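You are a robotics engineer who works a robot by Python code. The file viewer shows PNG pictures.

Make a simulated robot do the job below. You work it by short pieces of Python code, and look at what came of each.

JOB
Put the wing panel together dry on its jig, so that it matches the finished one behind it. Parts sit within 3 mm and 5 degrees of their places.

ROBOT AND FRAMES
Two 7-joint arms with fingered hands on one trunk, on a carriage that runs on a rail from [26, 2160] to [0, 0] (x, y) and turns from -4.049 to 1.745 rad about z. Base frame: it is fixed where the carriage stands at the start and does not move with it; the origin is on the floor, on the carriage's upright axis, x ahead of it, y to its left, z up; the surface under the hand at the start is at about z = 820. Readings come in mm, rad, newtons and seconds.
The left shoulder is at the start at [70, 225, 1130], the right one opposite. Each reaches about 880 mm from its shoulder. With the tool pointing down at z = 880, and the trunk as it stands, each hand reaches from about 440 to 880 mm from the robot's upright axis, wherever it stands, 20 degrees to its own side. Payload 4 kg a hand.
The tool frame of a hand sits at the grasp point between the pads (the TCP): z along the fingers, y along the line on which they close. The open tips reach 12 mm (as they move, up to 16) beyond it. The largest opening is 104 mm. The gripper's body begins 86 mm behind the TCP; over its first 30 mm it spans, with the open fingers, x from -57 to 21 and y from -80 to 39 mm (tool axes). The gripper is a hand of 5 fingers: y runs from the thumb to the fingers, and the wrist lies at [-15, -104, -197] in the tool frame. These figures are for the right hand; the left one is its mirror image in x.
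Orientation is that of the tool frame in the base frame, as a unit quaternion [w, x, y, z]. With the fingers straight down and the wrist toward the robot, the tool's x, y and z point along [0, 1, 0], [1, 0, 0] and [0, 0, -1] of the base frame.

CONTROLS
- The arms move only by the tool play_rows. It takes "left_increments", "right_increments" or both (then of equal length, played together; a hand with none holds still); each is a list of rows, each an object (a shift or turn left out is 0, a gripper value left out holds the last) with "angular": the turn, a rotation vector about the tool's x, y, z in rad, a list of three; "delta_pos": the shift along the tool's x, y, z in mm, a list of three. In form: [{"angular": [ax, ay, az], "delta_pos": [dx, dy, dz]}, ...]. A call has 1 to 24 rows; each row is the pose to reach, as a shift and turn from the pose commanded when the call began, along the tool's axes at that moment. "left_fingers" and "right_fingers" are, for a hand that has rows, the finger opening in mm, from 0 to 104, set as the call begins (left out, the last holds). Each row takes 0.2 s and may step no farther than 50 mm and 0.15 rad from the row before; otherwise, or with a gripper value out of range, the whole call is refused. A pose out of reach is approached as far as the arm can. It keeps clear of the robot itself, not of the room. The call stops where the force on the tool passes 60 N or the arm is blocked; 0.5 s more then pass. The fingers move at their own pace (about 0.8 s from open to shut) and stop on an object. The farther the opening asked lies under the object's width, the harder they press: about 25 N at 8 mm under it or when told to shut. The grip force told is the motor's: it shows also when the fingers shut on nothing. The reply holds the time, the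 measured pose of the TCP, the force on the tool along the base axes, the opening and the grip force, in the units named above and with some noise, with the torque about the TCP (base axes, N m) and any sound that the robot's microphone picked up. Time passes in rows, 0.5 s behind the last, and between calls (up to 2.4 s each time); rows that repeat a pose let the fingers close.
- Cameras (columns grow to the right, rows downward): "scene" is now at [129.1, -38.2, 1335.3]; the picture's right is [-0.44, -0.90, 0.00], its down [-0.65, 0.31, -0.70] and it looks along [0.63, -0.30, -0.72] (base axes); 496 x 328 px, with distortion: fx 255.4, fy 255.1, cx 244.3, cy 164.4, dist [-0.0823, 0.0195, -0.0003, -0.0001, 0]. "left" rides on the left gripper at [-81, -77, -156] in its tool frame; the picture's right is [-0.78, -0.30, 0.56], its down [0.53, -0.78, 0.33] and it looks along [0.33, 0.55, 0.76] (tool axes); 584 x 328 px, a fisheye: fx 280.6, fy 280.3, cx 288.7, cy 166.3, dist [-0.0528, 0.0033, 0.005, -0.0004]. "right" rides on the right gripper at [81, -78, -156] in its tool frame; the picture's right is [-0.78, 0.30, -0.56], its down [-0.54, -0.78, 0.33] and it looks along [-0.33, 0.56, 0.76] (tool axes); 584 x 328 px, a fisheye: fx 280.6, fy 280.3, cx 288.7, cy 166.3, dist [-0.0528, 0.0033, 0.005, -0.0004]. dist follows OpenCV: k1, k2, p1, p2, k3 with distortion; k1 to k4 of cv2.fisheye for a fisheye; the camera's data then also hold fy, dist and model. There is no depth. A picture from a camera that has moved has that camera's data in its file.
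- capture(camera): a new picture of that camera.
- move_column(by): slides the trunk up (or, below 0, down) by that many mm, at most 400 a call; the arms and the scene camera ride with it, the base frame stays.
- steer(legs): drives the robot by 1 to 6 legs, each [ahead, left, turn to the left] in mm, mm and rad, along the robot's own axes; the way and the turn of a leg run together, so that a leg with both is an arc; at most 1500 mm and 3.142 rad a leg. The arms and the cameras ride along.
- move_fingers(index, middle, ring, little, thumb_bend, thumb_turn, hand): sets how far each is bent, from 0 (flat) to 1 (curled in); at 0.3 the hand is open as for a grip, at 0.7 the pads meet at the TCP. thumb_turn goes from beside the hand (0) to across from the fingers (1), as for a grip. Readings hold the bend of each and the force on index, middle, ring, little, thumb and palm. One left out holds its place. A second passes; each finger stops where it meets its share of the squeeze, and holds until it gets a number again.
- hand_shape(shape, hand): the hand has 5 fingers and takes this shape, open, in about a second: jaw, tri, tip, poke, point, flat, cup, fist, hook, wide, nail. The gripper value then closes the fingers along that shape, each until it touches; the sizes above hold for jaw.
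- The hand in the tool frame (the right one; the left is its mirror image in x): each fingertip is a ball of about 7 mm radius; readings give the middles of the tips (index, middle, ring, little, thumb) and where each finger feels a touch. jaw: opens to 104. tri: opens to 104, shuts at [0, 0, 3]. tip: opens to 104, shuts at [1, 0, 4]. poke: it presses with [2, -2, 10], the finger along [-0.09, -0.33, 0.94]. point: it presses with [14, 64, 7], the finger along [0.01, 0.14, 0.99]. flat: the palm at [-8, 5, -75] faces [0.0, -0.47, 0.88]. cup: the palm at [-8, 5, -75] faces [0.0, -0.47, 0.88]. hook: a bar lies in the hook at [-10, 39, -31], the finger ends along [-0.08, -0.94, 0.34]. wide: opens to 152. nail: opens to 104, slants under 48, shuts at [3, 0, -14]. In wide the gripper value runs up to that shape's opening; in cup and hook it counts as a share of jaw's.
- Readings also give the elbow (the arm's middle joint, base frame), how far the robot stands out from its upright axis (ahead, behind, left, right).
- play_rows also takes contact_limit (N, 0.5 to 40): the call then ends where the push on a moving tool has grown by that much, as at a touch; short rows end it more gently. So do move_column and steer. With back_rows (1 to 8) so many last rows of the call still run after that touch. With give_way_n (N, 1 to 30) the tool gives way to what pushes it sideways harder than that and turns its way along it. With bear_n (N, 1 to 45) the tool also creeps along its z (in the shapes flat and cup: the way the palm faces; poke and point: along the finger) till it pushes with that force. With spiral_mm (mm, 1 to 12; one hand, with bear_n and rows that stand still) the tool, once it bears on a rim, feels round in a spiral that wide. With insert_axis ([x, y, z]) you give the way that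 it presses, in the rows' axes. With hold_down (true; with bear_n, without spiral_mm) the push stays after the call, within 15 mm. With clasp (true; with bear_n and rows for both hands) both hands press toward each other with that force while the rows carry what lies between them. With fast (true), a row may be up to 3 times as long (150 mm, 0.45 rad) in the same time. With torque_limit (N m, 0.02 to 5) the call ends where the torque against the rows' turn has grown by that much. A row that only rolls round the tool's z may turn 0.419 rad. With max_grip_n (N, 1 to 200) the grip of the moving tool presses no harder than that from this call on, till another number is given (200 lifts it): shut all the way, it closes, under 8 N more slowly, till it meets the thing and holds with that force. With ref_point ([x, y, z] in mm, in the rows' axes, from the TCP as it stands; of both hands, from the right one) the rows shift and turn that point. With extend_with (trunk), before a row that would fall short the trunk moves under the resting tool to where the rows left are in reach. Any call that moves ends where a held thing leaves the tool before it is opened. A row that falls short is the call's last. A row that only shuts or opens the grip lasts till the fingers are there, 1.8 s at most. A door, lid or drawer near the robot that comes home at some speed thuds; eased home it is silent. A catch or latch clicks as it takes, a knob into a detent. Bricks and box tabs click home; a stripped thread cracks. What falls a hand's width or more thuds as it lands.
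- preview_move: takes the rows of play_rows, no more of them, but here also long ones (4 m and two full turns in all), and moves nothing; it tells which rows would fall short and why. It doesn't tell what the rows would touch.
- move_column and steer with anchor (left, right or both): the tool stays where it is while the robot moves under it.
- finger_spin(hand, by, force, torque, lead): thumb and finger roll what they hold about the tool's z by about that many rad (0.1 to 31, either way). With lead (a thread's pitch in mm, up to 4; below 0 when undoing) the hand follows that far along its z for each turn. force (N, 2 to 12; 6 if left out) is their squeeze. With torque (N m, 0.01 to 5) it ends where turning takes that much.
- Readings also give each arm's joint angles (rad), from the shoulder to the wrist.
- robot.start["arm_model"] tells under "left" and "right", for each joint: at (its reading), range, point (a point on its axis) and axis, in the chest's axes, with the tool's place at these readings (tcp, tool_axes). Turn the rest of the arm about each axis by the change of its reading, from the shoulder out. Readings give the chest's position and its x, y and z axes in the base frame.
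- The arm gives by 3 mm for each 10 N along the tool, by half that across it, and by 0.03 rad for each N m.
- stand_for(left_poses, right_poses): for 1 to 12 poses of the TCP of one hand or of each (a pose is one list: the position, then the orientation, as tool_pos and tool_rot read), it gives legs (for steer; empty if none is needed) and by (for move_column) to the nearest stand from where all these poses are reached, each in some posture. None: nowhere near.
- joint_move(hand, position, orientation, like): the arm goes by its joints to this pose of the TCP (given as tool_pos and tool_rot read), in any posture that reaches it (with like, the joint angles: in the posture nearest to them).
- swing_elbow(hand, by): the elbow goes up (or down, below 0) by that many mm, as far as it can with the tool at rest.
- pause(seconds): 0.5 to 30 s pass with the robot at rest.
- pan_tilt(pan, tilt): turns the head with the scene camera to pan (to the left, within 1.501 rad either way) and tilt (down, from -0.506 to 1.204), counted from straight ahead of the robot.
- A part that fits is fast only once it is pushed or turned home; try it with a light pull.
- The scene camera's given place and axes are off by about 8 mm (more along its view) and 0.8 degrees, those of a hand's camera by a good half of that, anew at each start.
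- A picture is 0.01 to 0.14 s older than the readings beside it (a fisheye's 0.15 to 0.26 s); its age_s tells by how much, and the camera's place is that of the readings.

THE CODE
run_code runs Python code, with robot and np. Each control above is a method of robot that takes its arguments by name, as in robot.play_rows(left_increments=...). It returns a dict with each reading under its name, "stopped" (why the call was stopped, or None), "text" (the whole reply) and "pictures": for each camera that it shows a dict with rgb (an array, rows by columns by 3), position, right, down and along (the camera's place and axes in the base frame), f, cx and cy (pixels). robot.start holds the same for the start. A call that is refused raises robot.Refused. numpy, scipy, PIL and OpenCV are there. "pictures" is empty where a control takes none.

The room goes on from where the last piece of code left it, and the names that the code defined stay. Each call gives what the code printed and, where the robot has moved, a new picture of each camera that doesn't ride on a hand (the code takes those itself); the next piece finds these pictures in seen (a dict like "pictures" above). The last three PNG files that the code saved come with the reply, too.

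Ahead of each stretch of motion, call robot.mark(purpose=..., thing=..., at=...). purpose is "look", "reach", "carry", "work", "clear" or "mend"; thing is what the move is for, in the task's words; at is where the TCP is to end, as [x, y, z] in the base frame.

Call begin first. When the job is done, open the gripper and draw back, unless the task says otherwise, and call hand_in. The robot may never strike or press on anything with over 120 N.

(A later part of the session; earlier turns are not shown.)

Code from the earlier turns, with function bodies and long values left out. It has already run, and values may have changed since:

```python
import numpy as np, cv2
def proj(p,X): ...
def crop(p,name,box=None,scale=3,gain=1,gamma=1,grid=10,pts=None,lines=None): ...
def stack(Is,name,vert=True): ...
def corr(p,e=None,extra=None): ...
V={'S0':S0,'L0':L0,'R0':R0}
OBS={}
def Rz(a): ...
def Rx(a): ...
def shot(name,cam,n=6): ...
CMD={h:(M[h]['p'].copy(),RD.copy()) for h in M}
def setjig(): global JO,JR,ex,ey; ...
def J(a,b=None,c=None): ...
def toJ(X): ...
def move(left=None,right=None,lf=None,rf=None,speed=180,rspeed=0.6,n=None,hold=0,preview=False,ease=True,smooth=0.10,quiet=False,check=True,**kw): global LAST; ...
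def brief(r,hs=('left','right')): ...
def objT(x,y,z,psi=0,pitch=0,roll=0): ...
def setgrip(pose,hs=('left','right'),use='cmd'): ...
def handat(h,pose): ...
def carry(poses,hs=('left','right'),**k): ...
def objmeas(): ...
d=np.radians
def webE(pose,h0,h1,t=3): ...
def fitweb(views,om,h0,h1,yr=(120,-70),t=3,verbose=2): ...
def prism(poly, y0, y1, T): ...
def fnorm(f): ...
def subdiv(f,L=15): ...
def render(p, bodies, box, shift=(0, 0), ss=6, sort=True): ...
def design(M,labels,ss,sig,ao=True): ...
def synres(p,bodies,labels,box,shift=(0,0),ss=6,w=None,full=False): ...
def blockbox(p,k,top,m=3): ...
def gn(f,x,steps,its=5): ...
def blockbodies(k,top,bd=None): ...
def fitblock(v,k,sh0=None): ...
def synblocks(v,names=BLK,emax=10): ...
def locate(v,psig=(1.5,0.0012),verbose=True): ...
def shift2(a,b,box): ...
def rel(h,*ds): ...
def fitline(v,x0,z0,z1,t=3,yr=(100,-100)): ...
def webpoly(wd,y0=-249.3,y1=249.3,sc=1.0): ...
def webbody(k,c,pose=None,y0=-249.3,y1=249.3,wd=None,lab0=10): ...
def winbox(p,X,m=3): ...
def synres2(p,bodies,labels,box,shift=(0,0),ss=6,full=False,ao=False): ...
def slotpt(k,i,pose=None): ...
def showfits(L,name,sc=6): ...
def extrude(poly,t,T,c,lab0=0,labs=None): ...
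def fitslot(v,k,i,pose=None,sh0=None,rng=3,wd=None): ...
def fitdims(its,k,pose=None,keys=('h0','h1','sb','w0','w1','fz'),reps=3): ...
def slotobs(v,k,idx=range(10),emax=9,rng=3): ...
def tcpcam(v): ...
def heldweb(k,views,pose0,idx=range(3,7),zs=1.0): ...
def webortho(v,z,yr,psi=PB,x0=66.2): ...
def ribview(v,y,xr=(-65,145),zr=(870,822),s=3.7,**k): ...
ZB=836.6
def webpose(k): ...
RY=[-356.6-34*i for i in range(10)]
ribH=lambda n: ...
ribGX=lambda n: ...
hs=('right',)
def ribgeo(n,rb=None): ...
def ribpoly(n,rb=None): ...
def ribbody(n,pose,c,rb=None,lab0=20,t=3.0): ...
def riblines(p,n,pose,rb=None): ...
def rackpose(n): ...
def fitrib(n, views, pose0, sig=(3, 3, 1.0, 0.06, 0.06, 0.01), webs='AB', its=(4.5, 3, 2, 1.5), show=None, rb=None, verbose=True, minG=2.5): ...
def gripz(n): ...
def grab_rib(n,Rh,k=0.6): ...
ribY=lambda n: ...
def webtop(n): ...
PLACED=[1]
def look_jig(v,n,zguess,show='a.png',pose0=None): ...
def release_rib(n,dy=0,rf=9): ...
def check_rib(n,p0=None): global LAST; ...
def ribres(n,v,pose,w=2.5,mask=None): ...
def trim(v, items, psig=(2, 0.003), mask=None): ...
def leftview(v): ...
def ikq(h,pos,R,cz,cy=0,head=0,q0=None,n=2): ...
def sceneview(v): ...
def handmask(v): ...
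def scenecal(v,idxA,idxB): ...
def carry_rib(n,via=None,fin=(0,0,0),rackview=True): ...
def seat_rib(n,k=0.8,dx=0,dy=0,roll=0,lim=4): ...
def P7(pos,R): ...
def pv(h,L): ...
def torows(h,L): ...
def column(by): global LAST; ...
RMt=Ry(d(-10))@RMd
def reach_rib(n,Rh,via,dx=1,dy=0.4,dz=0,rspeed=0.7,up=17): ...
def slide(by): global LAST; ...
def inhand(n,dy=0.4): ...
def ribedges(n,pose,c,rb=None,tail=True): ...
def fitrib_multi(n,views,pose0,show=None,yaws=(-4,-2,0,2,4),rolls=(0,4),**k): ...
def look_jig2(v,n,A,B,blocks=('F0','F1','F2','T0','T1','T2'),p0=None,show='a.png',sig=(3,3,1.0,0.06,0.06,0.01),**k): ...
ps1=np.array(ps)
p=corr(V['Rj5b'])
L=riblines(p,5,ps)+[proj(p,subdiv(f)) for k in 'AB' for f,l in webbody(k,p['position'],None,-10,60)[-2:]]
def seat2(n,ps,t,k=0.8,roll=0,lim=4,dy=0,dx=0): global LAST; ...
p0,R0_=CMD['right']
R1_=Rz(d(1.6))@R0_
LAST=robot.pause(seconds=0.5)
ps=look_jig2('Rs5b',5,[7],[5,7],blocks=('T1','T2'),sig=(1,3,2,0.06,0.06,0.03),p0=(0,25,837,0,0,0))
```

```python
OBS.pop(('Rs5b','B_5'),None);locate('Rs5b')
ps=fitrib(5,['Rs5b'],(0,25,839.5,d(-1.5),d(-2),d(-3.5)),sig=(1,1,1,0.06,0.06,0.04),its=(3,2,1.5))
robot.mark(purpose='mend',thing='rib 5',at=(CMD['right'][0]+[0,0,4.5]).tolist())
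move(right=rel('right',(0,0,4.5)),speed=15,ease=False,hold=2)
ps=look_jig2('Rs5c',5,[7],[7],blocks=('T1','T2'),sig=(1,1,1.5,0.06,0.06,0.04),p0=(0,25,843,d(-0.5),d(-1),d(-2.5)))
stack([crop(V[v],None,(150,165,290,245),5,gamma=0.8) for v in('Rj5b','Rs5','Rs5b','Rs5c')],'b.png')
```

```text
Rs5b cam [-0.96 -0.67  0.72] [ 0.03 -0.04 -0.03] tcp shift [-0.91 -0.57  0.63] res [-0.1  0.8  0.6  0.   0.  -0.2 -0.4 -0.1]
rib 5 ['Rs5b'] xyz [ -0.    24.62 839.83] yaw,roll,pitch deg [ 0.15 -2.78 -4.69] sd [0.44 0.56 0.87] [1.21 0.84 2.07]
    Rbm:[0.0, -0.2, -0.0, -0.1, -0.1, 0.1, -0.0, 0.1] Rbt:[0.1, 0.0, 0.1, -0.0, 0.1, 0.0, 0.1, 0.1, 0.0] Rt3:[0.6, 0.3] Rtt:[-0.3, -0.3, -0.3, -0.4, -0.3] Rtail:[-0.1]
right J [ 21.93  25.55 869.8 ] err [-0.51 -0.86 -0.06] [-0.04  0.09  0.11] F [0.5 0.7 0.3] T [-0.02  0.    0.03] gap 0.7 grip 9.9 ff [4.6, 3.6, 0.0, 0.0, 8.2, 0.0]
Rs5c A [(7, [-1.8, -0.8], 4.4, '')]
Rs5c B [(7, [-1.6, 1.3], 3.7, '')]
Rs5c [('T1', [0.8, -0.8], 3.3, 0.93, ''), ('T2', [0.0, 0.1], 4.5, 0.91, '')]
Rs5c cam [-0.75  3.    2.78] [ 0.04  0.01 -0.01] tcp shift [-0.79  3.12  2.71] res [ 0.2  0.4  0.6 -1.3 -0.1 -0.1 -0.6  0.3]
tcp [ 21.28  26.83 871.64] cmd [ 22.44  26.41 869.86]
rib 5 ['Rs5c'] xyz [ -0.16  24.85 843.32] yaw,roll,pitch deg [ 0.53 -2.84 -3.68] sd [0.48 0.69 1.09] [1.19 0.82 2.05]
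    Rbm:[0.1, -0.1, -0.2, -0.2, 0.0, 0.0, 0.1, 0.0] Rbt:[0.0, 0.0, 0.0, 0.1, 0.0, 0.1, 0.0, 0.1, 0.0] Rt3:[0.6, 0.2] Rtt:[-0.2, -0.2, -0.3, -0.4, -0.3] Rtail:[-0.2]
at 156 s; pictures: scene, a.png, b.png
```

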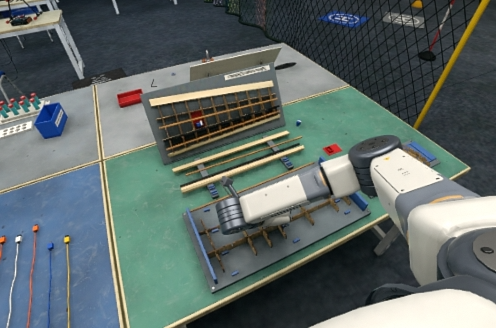

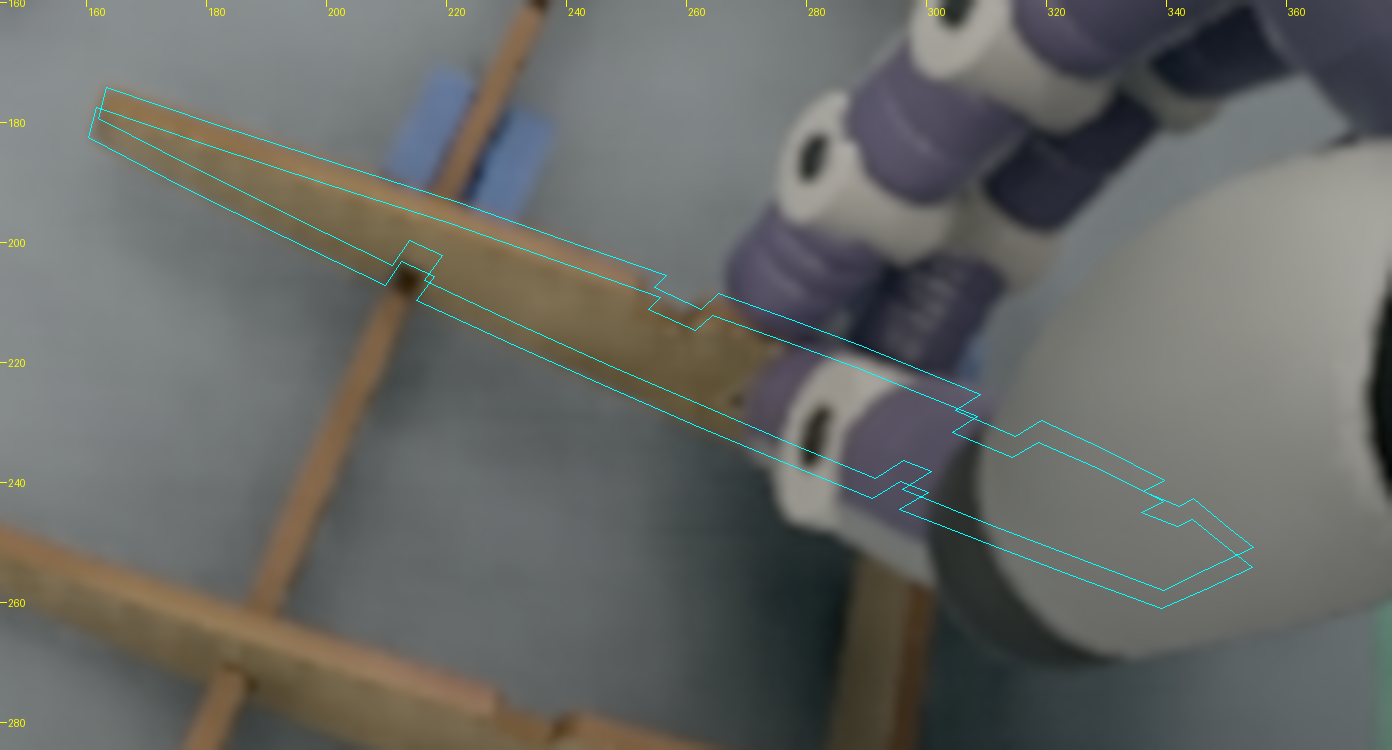

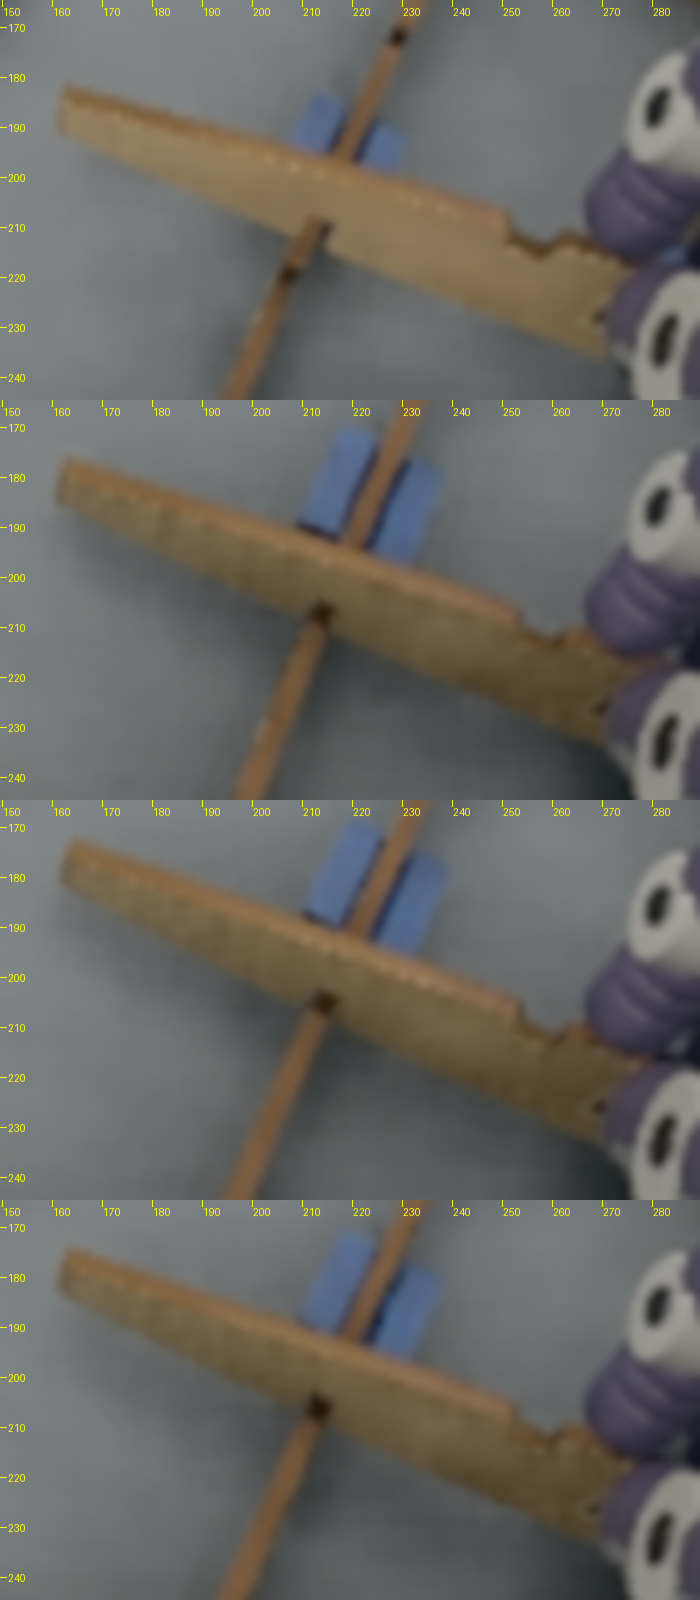

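```python
setgrip((-0.1,25.0,843.0,d(-0.6),0,d(-3.3)),hs)
robot.mark(purpose='carry',thing='rib 5',at=handat('right',(0,25,ZB))[0].tolist())
carry([(0,25,843.3,0,0,d(-2.2)),(0,25,841,0,0,d(-0.7)),(0,25,ZB-2,0,0,d(-0.5))],hs,speed=12,rspeed=0.07,contact_limit=4,ease=False,smooth=0.02)
LAST=robot.pause(seconds=0.5);brief(LAST,hs)
ps=look_jig2('Rs5d',5,[7],[7],blocks=('T1','T2'),sig=(1,1,1.5,0.06,0.06,0.04))
stack([crop(V[v],None,(150,165,290,245),6,gamma=0.8) for v in('Rs5c','Rs5d')],'b.png')
```

```text
STOPPED: stopped in row 6 (right hand): the force on the tool changed by as much as was asked; the commanded pose now lies on the row's line, as far along as the tool got
right J [ 23.84  25.08 867.2 ] err [ 0.22 -1.57  0.05] [-0.08 -0.12  0.17] F [ 0.4  0.2 -0.4] T [ 0.03 -0.05  0.  ] gap 0.1 grip 9.5 ff [4.2, 3.1, 0.0, 0.0, 7.4, 0.0]
right J [ 23.84  24.88 867.2 ] err [ 0.23 -1.77  0.05] [-0.08 -0.12  0.17] F [ 0.5  1.3 -0.7] T [-0.01  0.02  0.  ] gap 0.1 grip 9.8 ff [4.2, 3.1, 0.0, 0.0, 7.4, 0.0]
Rs5d A [(7, [-1.8, 0.3], 5.4, '')]
Rs5d B [(7, [-2.8, 2.3], 3.0, '')]
Rs5d [('T1', [-0.8, 1.7], 3.7, 0.91, ''), ('T2', [-0.8, 1.3], 7.6, 1.03, 'X')]
Rs5d cam [-0.72  0.8   3.16] [-0.02 -0.02 -0.04] tcp shift [-0.74  0.79  3.17] res [-0.3  0.8  0.9 -0.9 -0.1 -0. ]
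tcp [ 23.45  26.23 868.05] cmd [ 23.61  26.64 867.15]
rib 5 ['Rs5d'] xyz [  0.24  26.46 840.2 ] yaw,roll,pitch deg [-1.06 -0.26 -1.43] sd [0.54 1.19 1.84] [1.31 3.44 2.07]
    Rbm:[-0.7, -0.5, -0.2, 0.1, 0.5, 0.8, 1.2] Rbt:[-1.1, 0.1] Rtail:[0.1]
at 158 s; pictures: scene, a.png, b.png
```

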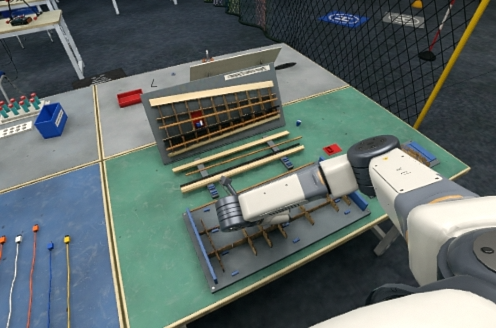

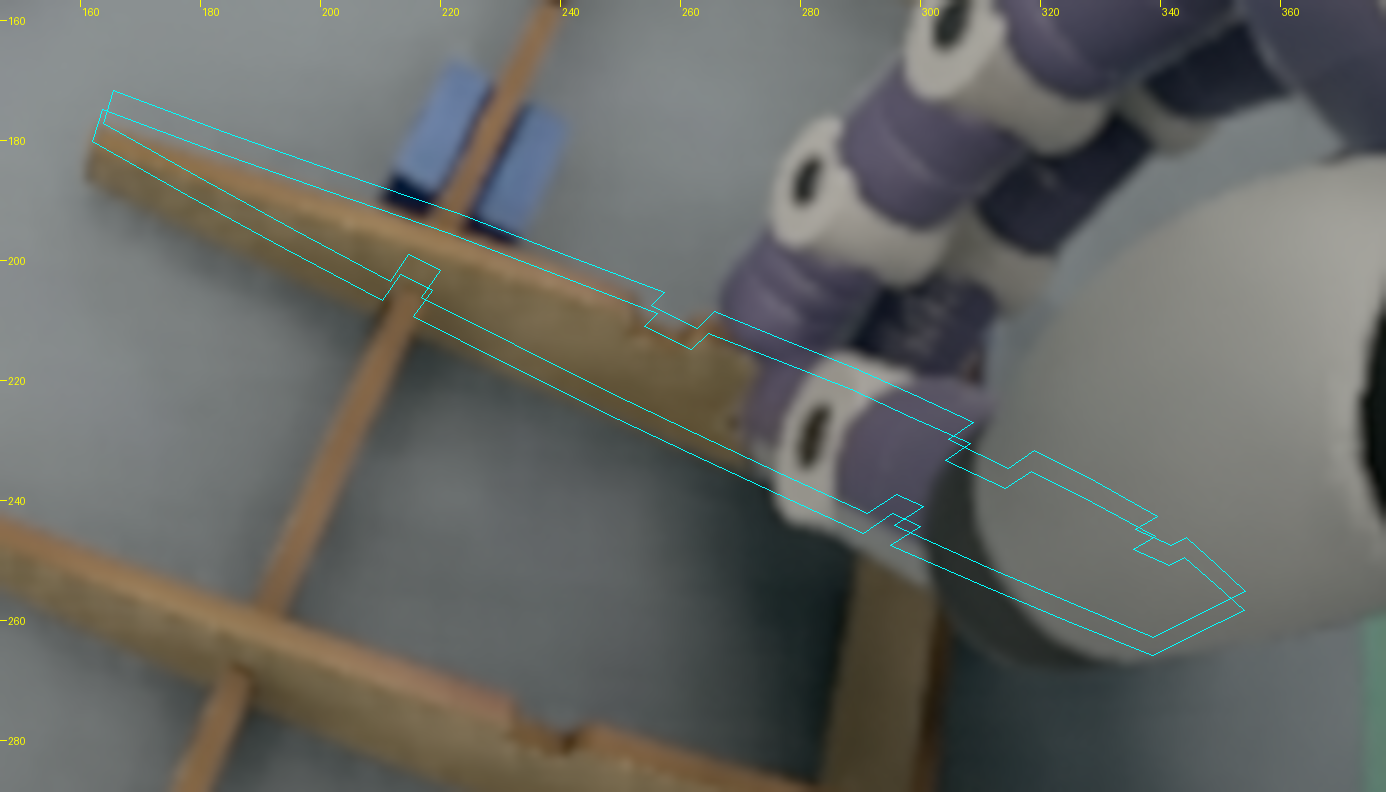

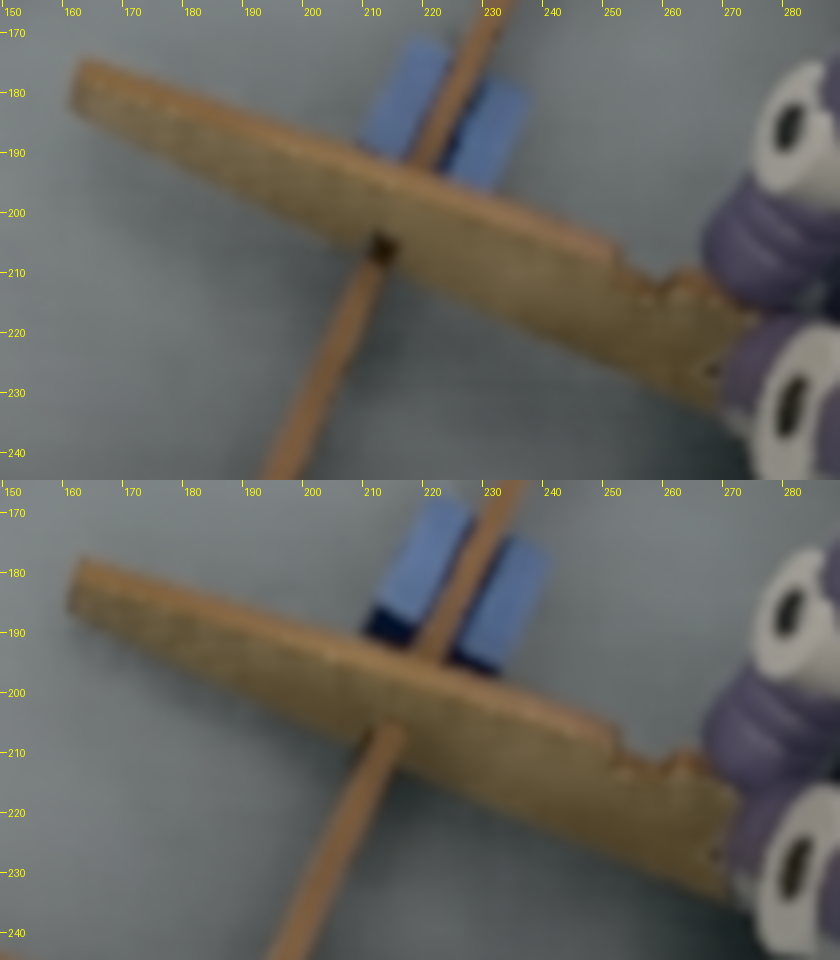

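```python
for p0 in [(0,25,837,0,0,0),(0,25,839.5,0,0,d(1))]:
    ps=fitrib(5,['Rs5d'],p0,sig=(1,0.5,2,0.01,0.06,0.04),its=(4,3,2,1.5),show='a.png')
print(LAST['right_fingertips'],LAST['right_touch'])
fitrib(4,['Rs5d'],(0,75,ZB,0,0,0),sig=(1,0.5,0.3,0.01,0.1,0.004),its=(4,3,2,1.5))
```

```text
rib 5 ['Rs5d'] xyz [  0.02  24.78 841.45] yaw,roll,pitch deg [0.44 0.13 2.61] sd [0.46 0.52 0.91] [0.62 0.83 1.01]
    Rbm:[-0.1, -0.1, -0.1, -0.1, -0.0, 0.0, 0.0, 0.0] Rbt:[0.1, 0.0, -0.0, 0.1, 0.1, 0.1, 0.1, 0.1, 0.1] Rt3:[0.6, 0.2] Rtt:[-0.1, -0.2, -0.4, -0.5, -0.5] Rtail:[-0.2]
rib 5 ['Rs5d'] xyz [  0.03  24.87 841.62] yaw,roll,pitch deg [0.38 0.1  2.74] sd [0.45 0.49 0.85] [0.58 0.83 0.96]
    Rbm:[-0.1, -0.1, -0.1, -0.0, -0.0, 0.0, 0.0, 0.0] Rbt:[0.1, 0.0, -0.0, 0.1, 0.1, 0.1, 0.1, 0.1, 0.1] Rt3:[0.6, 0.2] Rtt:[-0.1, -0.2, -0.4, -0.5, -0.5] Rtail:[-0.2]
[[8.7, 2.4, 3.1], [-9.7, 3.7, 3.0], [-25.5, -4.3, -64.8], [-36.0, -6.5, -69.6], [-0.2, -6.3, 2.6]] [[8.4, 0.4, 2.8], [-8.6, 1.0, 3.1], None, None, [-0.7, -3.2, 3.3]]
rib 4 ['Rs5d'] xyz [ -0.88  76.55 836.75] yaw,roll,pitch deg [0.38 1.29 0.03] sd [0.32 0.11 0.3 ] [0.09 0.34 0.23]
    Rbn:[-0.3, -0.2, -0.1, -0.1, -0.1, -0.2, -0.2] Rbm:[-0.0, 0.1, 0.0, -0.0, -0.0, -0.0, -0.0, -0.1, 0.0, 0.0, 0.0, 0.1, 0.1, 0.0] Rbt:[0.1, 0.1, 0.2, 0.2, 0.1, 0.1, 0.1, 0.2, 0.1] Rtn:[0.3, 0.2, 0.4] Rt1:[0.2, 0.1] Rt2:[0.2, 0.1] Rt3:[-0.4, -0.5] Rtt:[-0.6, -0.6, -0.7, -0.7, -0.6] Rnose:[-0.5, -0.6] Rtail:[0.0]
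at 158 s; pictures: a.png
```

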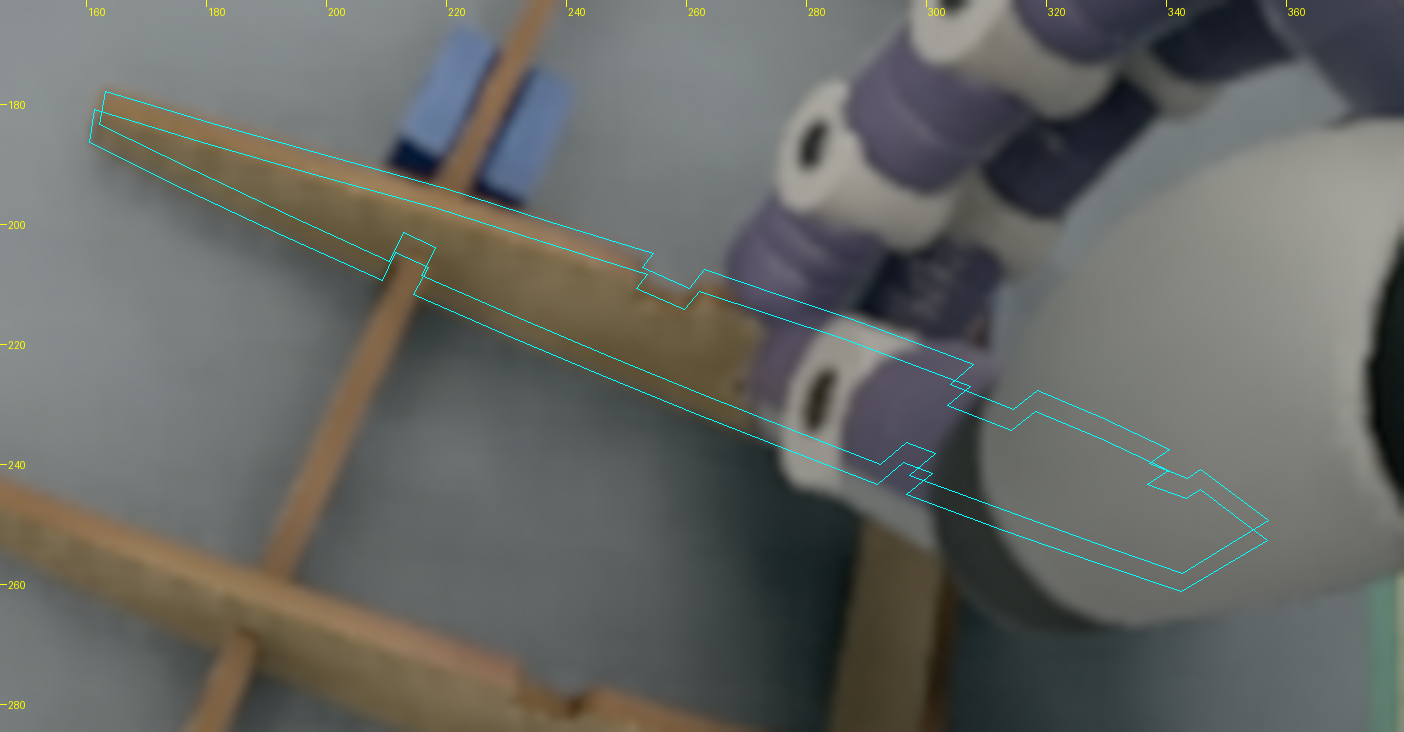

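```python
setgrip((0.8,25.0,843.6,0,0,d(3.6)),hs)
carry([(-0.4,25,843.4,0,0,d(3.5)),(-0.2,25,ZB-0.2,0,0,d(0.3)),(-0.2,25,ZB-2,0,0,d(0.3))],hs,speed=8,rspeed=0.06,contact_limit=4,ease=False,smooth=0.02)
LAST=robot.pause(seconds=0.5);brief(LAST,hs)
ps=look_jig2('Rs5e',5,[7],[7],blocks=('T1','T2'),sig=(1,0.5,2,0.01,0.06,0.04))
fitrib(4,['Rs5e'],(0,75,ZB,0,0,0),sig=(1,0.5,0.3,0.01,0.1,0.004),its=(4,3,2,1.5))
stack([crop(V[v],None,(150,165,350,285),6,gamma=0.8) for v in('Rs5d','Rs5e')],'b.png')
```

```text
STOPPED: stopped in row 7 (right hand): the force on the tool changed by as much as was asked; the commanded pose now lies on the row's line, as far along as the tool got
right J [ 20.72  25.94 860.6 ] err [-0.5  -0.71  0.  ] [0.24 0.05 0.2 ] F [-0.5  0.   1.5] T [-0.03 -0.02  0.01] gap 0.5 grip 10.0 ff [4.6, 3.0, 0.0, 0.1, 7.6, 0.0]
right J [ 20.72  25.84 860.5 ] err [-0.49 -0.81 -0.1 ] [0.25 0.15 0.08] F [-0.6  0.2  1.6] T [ 0.   -0.02  0.  ] gap 0.5 grip 10.7 ff [4.6, 3.2, 0.1, 0.1, 7.7, 0.0]
Rs5e A [(7, [-1.8, 0.9], 5.3, '')]
Rs5e B [(7, [-2.2, 2.2], 2.9, '')]
Rs5e [('T1', [-1.1, 0.4], 3.6, 0.9, ''), ('T2', [-1.1, 0.3], 7.0, 1.08, 'X')]
Rs5e cam [-1.27  0.98  2.29] [-0.07  0.04  0.05] tcp shift [-1.27  0.75  2.45] res [-0.3 -0.1  0.4 -1.2 -0.   0.3]
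tcp [ 20.67  26.72 863.62] cmd [ 21.22  26.64 860.6 ]
Traceback (most recent call last):
  File "code128", line 4, in <module>
    ps=look_jig2('Rs5e',5,[7],[7],blocks=('T1','T2'),sig=(1,0.5,2,0.01,0.06,0.04))
  File "code121", line 7, in look_jig2
    ps=fitrib(n,[v],(*o,*e) if p0 is None else p0,sig=sig,show=show,its=(3,2,1.5,1.5),**k);ST['ps']=ps;ST['t']=t;return ps
IndexError: list index out of range
at 160 s; pictures: scene
```

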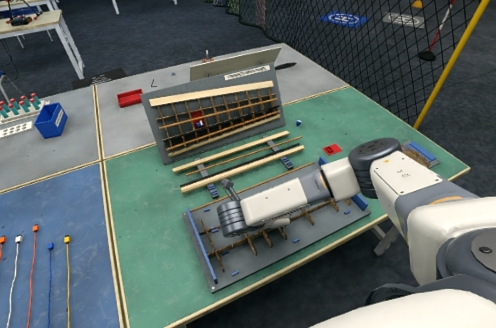

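```python
ps=fitrib(5,['Rs5e'],(0,25,837,0,0,0),sig=(1,0.5,2,0.01,0.06,0.04),its=(4,3,2,1.5),show='a.png')
fitrib(4,['Rs5e'],(0,75,ZB,0,0,0),sig=(1,0.5,0.3,0.01,0.1,0.004),its=(4,3,2,1.5))
stack([crop(V[v],None,(150,165,350,285),6,gamma=0.8) for v in('Rs5d','Rs5e')],'b.png')
```

```text
rib 5 ['Rs5e'] xyz [ -0.78  24.94 837.39] yaw,roll,pitch deg [ 0.18 -0.7   1.17] sd [0.52 0.46 0.81] [0.53 0.83 0.9 ]
    Rbm:[-0.0, -0.2, -0.0, -0.0, -0.1, -0.0, 0.0, -0.0] Rbt:[0.1, 0.1, 0.1, 0.1, 0.2, 0.2, 0.1, -0.0, -0.0] Rt3:[0.6, 0.3] Rtt:[-0.1, -0.3, -0.4, -0.5, -0.5] Rtail:[-0.3]
rib 4 ['Rs5e'] xyz [ -1.08  75.74 836.78] yaw,roll,pitch deg [0.57 0.98 0.03] sd [0.35 0.11 0.31] [0.09 0.33 0.23]
    Rbn:[-0.2, -0.1, -0.1, -0.1, -0.0, -0.0, -0.2, -0.3] Rbm:[-0.1, -0.0, -0.0, 0.1, -0.1, -0.0, -0.2, -0.2, -0.1, 0.1, 0.1, 0.1, 0.1, -0.1] Rbt:[0.0, 0.1, 0.3, 0.2, 0.2, 0.2, 0.2, 0.2, 0.2] Rtn:[0.5, 0.3, 0.4] Rt1:[0.3, 0.2] Rt2:[0.1, -0.0] Rt3:[-0.4, -0.5] Rtt:[-0.6, -0.6, -0.6, -0.7, -0.6] Rnose:[-0.5, -0.5] Rtail:[0.0]
at 160 s; pictures: a.png, b.png
```

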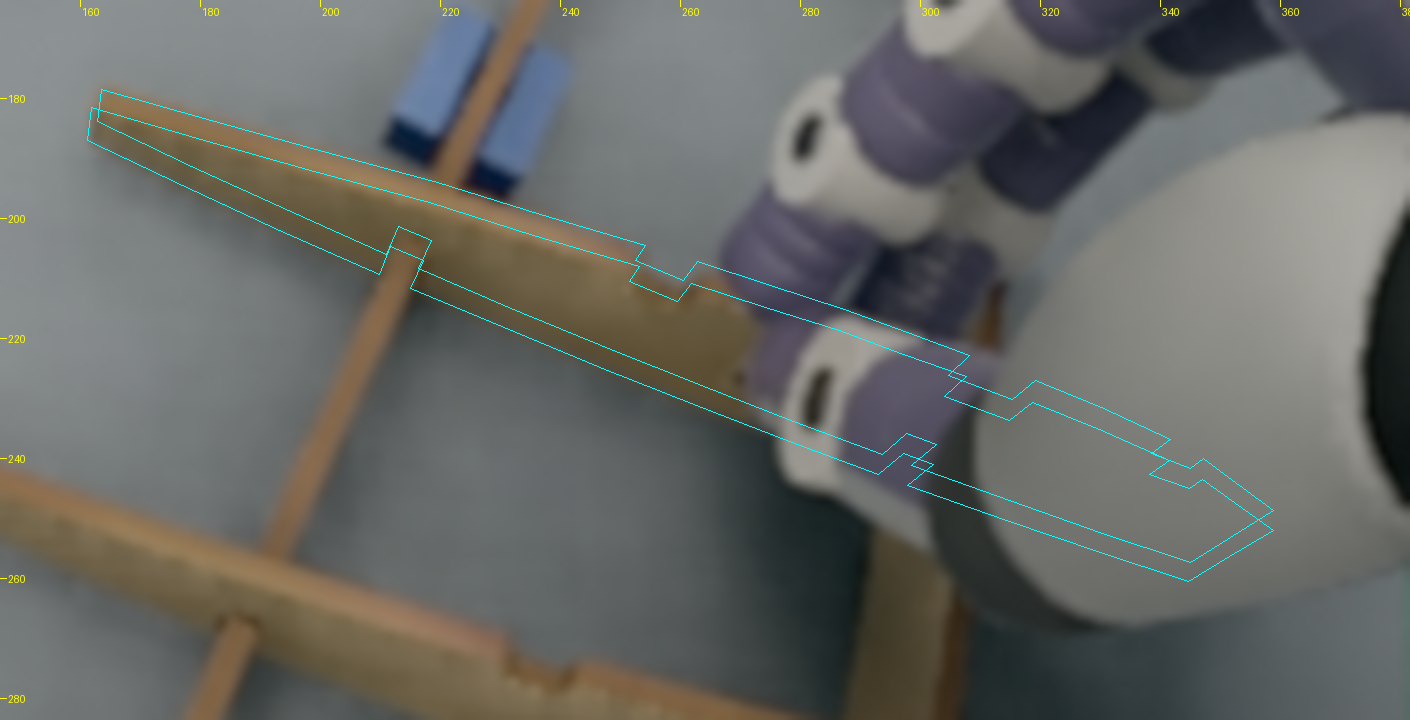

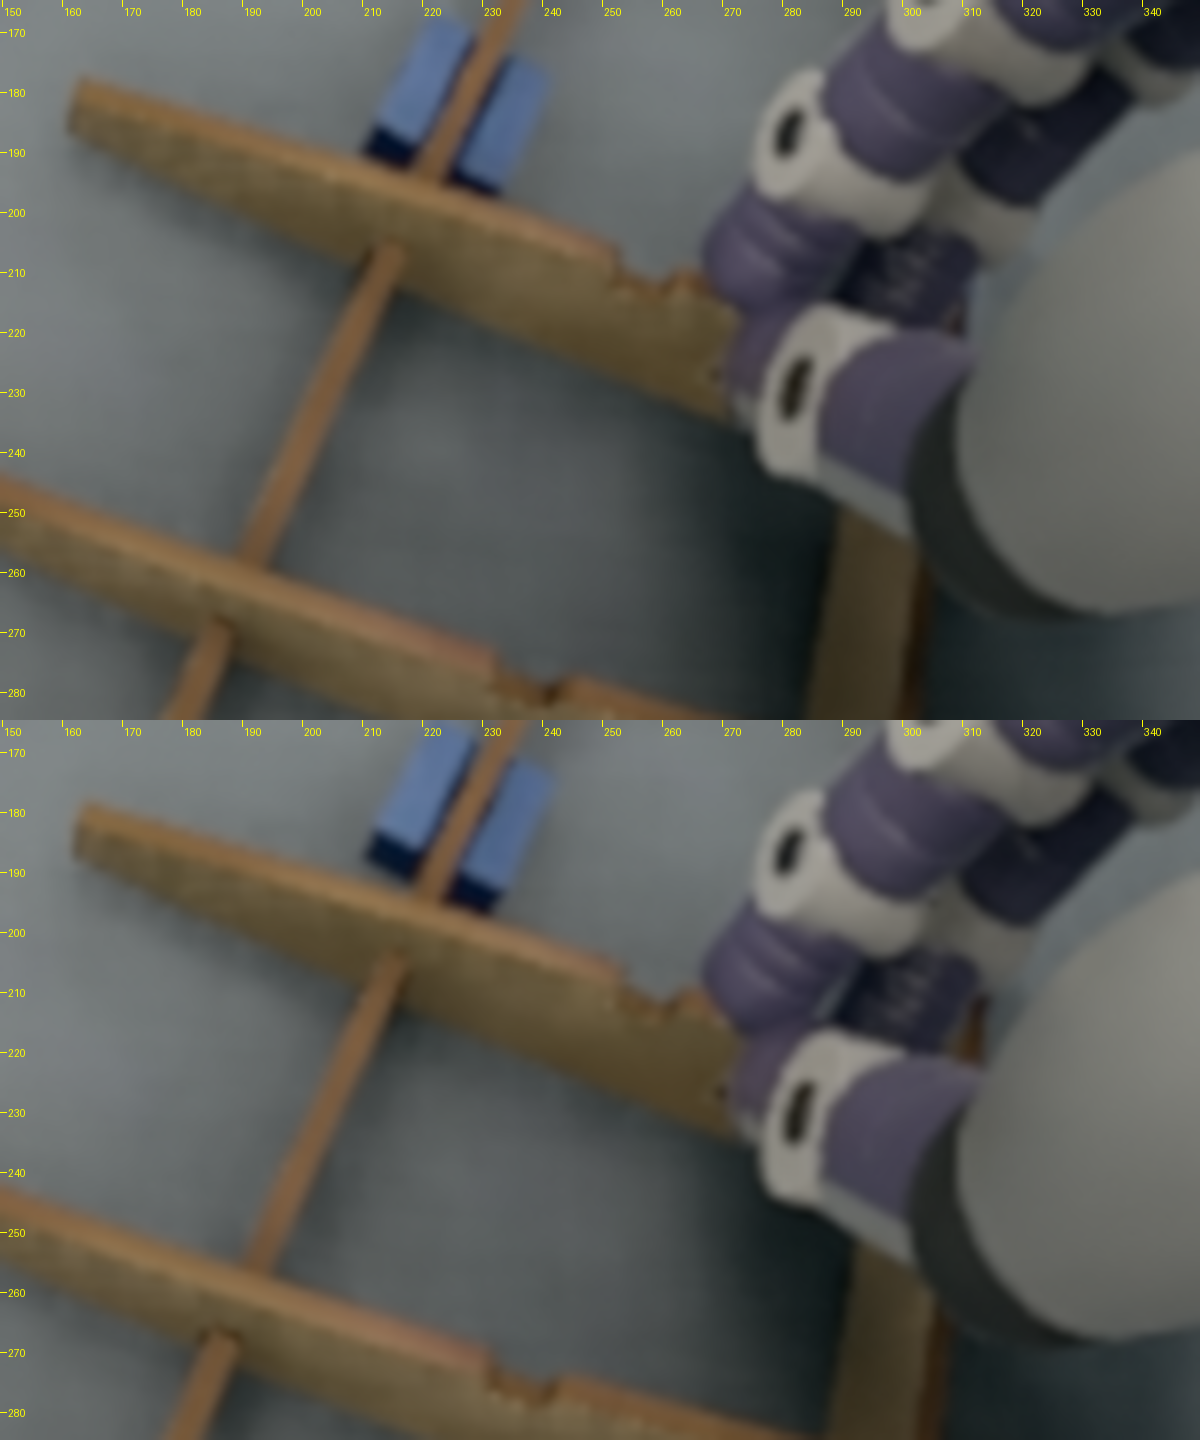

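```python
RM8=Rz(d(-3))@Rx(d(-3))@RMt
for back in (130,150,170):
    L=[(J(21,26,905),CMD['right'][1]),(J(22,-200+back,905),RM8),(J(22,-400+back,905),RM8),(J(22,RY[8]+back,890),RM8),(J(22,RY[8]+back,850),RM8),(J(22,RY[8]+back,908),RM8),(J(22,-400+back,908),RM8),(J(22,-125+back,908),RM8),(J(22,-125+back,880),Rz(d(-3))@Rx(d(-6))@RM8),(J(22,-125+back,856),Rz(d(-3))@Rx(d(-6))@RM8),(J(22,-125+back,900),Rz(d(-3))@Rx(d(-6))@RM8)]
    print(back,pv('right',L)[:170])
```

```text
130 every row is in reach
right fingertips at the last pose, as now bent (base frame): [[469.0, -75.0, 900.0], [452.0, -76.0, 898.0], [427.0, -50.0, 958.0], [415.0, -46.0, 96
150 every row is in reach
right fingertips at the last pose, as now bent (base frame): [[469.0, -55.0, 900.0], [452.0, -56.0, 898.0], [427.0, -30.0, 958.0], [416.0, -26.0, 96
170 every row is in reach
right fingertips at the last pose, as now bent (base frame): [[469.0, -35.0, 900.0], [453.0, -36.0, 898.0], [427.0, -10.0, 958.0], [416.0, -6.0, 961
at 160 s; pictures: scene
```

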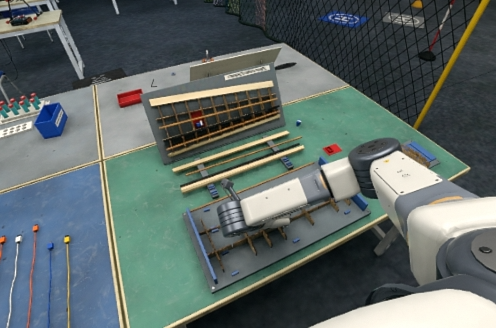

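```python
def release_rib(n,rf=9,up=42):
    robot.mark(purpose='clear',thing='rib %d'%n,at=(CMD['right'][0]+[0,0,up]).tolist())
    move(right=rel('right',(0,0,0.8)),rf=rf,n=2,quiet=True);PLACED.append(n);print('gap',LAST['right_finger_gap'])
release_rib(5)
move(right=rel('right',(0,0,44)),speed=120)
shot('R31','right',8)
robot.mark(purpose='reach',thing='rib 8',at=J(22,RY[8],852).tolist())
slide(-150)
reach_rib(8,RM8,[(J(22,-400,905),RM8),(J(22,RY[8]+20,893),RM8)],dx=1.8,dy=-0.6,dz=-2.7,up=18)
v='R31';slotobs(v,'A',[7]);slotobs(v,'B',[5,7],emax=7);synblocks(v,['T1','T2'],emax=7);locate(v)
for n in (3,4,5,7,9): fitrib(n,[v],(0,ribY(n),ZB,0,0,0),sig=(1,2,0.3,0.02,0.1,0.004),its=(3,2,1.5))
```

```text
gap 8.9
right J [ 19.72  26.02 907.  ] err [-1.5  -0.62  1.6 ] [0.24 0.05 0.2 ] F [-0.5  0.5  0.2] T [ 0.    0.   -0.02] gap 8.8 grip 0.0 ff [0.1, 0.0, 0.1, 0.0, 0.0, 0.0]
left J [  49.32  494.48 1100.7 ] err [-0.   -1.08  0.7 ] [-0.08  0.08 -0.2 ] F [ 0.4  0.2 -0.2] T [0.   0.02 0.  ] gap 8.9 grip 0.2 ff [0.0, 0.1, 0.1, 0.0, 0.1, 0.0]
right J [  20.56 -120.78  906.3 ] err [-1.44 -0.82  0.9 ] [ 0.13 -0.19  0.1 ] F [-0.4  0.1  0.4] T [-0.04  0.    0.  ] gap 8.8 grip 0.1 ff [0.0, 0.0, 0.1, 0.0, 0.0, 0.0]
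moved [  -1.25 -146.6     0.  ] [-2.1, 96.5, -0.005] [0.7, 96.1, 1331.0] [1.0, 0.0001, -0.0001]
right J [  19.86 -631.64  868.4 ] err [-1.89 -2.44 -1.21] [0.13 0.07 0.18] F [ 0.6  0.3 -0.2] T [ 0.   -0.02 -0.01] gap 11.5 grip 0.1 ff [0.1, 0.1, 0.0, 0.1, 0.0, 0.0]
rib 8 ['Rh8'] xyz [   2.54 -628.86  830.52] yaw,roll,pitch deg [-0.26  1.32 -0.06] sd [0.4  0.27 0.3 ] [0.23 1.04 0.18]
    Rbt:[0.0, 0.1, 0.1, 0.1, 0.1, 0.1, 0.2] Rt3:[-0.1, -0.2, -0.2] Rtt:[-0.2, -0.3, -0.3, -0.3, -0.2] Rtail:[-0.2]
tcp [  20.71 -631.97  868.46] suggested shift [1.77 2.52 0.  ]
R31 A [(7, [0.1, 1.1], 15.3, 'X')]
R31 B [(5, [2.0, 1.0], 3.2, ''), (7, [1.0, 2.1], 2.5, '')]
R31 [('T1', [1.8, 0.3], 2.9, 0.89, ''), ('T2', [1.5, -0.0], 2.6, 1.04, '')]
R31 cam [ 1.83  0.04 -0.12] [0.02 0.04 0.05] tcp shift [ 1.83  0.03 -0.11] res [-0.1 -0.4  0.5 -1.5 -0.   0.3 -0.2  0.4]
rib 3 ['R31'] xyz [ -0.12 125.67 836.6 ] yaw,roll,pitch deg [0.38 1.08 0.  ] sd [0.93 1.4  0.3 ] [0.71 1.4  0.23]
    Rbt:[0.0, 0.0, 0.0] Rtt:[-0.0, -0.0, 0.1] Rtail:[-0.1]
rib 4 ['R31'] xyz [ -0.37  75.35 836.55] yaw,roll,pitch deg [0.29 0.92 0.  ] sd [0.51 0.11 0.3 ] [0.09 0.37 0.23]
    Rbn:[-0.1, -0.2, -0.2, -0.2] Rbm:[-0.1, 0.1, 0.0, 0.1, 0.2, 0.0, -0.0, -0.1, -0.0, 0.0, 0.0, -0.0, 0.1, 0.0] Rbt:[0.1, 0.1, 0.2, 0.3, 0.2, 0.1, -0.1, -0.3] Rtn:[0.3, 0.3, 0.3] Rt1:[0.1, 0.1] Rt2:[0.1, 0.1] Rt3:[-0.1, -0.2] Rtt:[-0.3, -0.3, -0.3, -0.3, -0.2] Rtail:[-0.4]
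rib 5 ['R31'] xyz [ -1.33  24.67 836.77] yaw,roll,pitch deg [ 0.5  -0.88  0.03] sd [0.42 0.17 0.32] [0.13 0.82 0.23]
    Rbn:[-0.0, -0.0, -0.1, -0.0, -0.0, -0.2, -0.1] Rbm:[0.0, 0.1, 0.0, 0.0, 0.1, -0.0, -0.0, -0.0, -0.0, -0.1, -0.1, -0.1, 0.1, 0.1] Rbt:[-0.0, 0.0, 0.1, 0.1, 0.1, 0.1, 0.1, -0.0, -0.0] Rt3:[0.4, 0.1] Rtt:[-0.2, -0.2, -0.3, -0.3, -0.3] Rnose:[-0.5] Rtail:[0.2]
rib 7 ['R31'] xyz [  0.21 -75.   836.61] yaw,roll,pitch deg [0.53 6.38 0.01] sd [0.49 0.38 0.3 ] [0.32 2.03 0.23]
    Rbm:[-0.0, -0.1, -0.1, -0.1, 0.0, 0.0, -0.0, 0.0, 0.1] Rbt:[0.2, 0.0, 0.0, 0.1, 0.1, 0.1, 0.0, -0.0] Rt3:[0.3, 0.1] Rtt:[-0.3, -0.4, -0.5, -0.5] Rtail:[-0.2]
rib 9 ['R31'] xyz [   0.55 -175.54  836.61] yaw,roll,pitch deg [0.36 3.94 0.01] sd [0.59 0.49 0.29] [0.41 2.48 0.22]
    Rbn:[-0.2, -0.1] Rbm:[-0.1, -0.0, 0.0, 0.1, 0.1, -0.0, -0.1, -0.1, -0.1, 0.0, 0.2] Rbt:[0.2, 0.2, 0.2, 0.1, 0.0, 0.0, -0.1] Rtn:[0.2] Rt1:[0.2, 0.1] Rt2:[0.1] Rt3:[-0.3] Rtt:[-0.6, -0.5, -0.4, -0.4] Rtail:[-0.4]
at 168 s; pictures: scene, a.png, b.png
```

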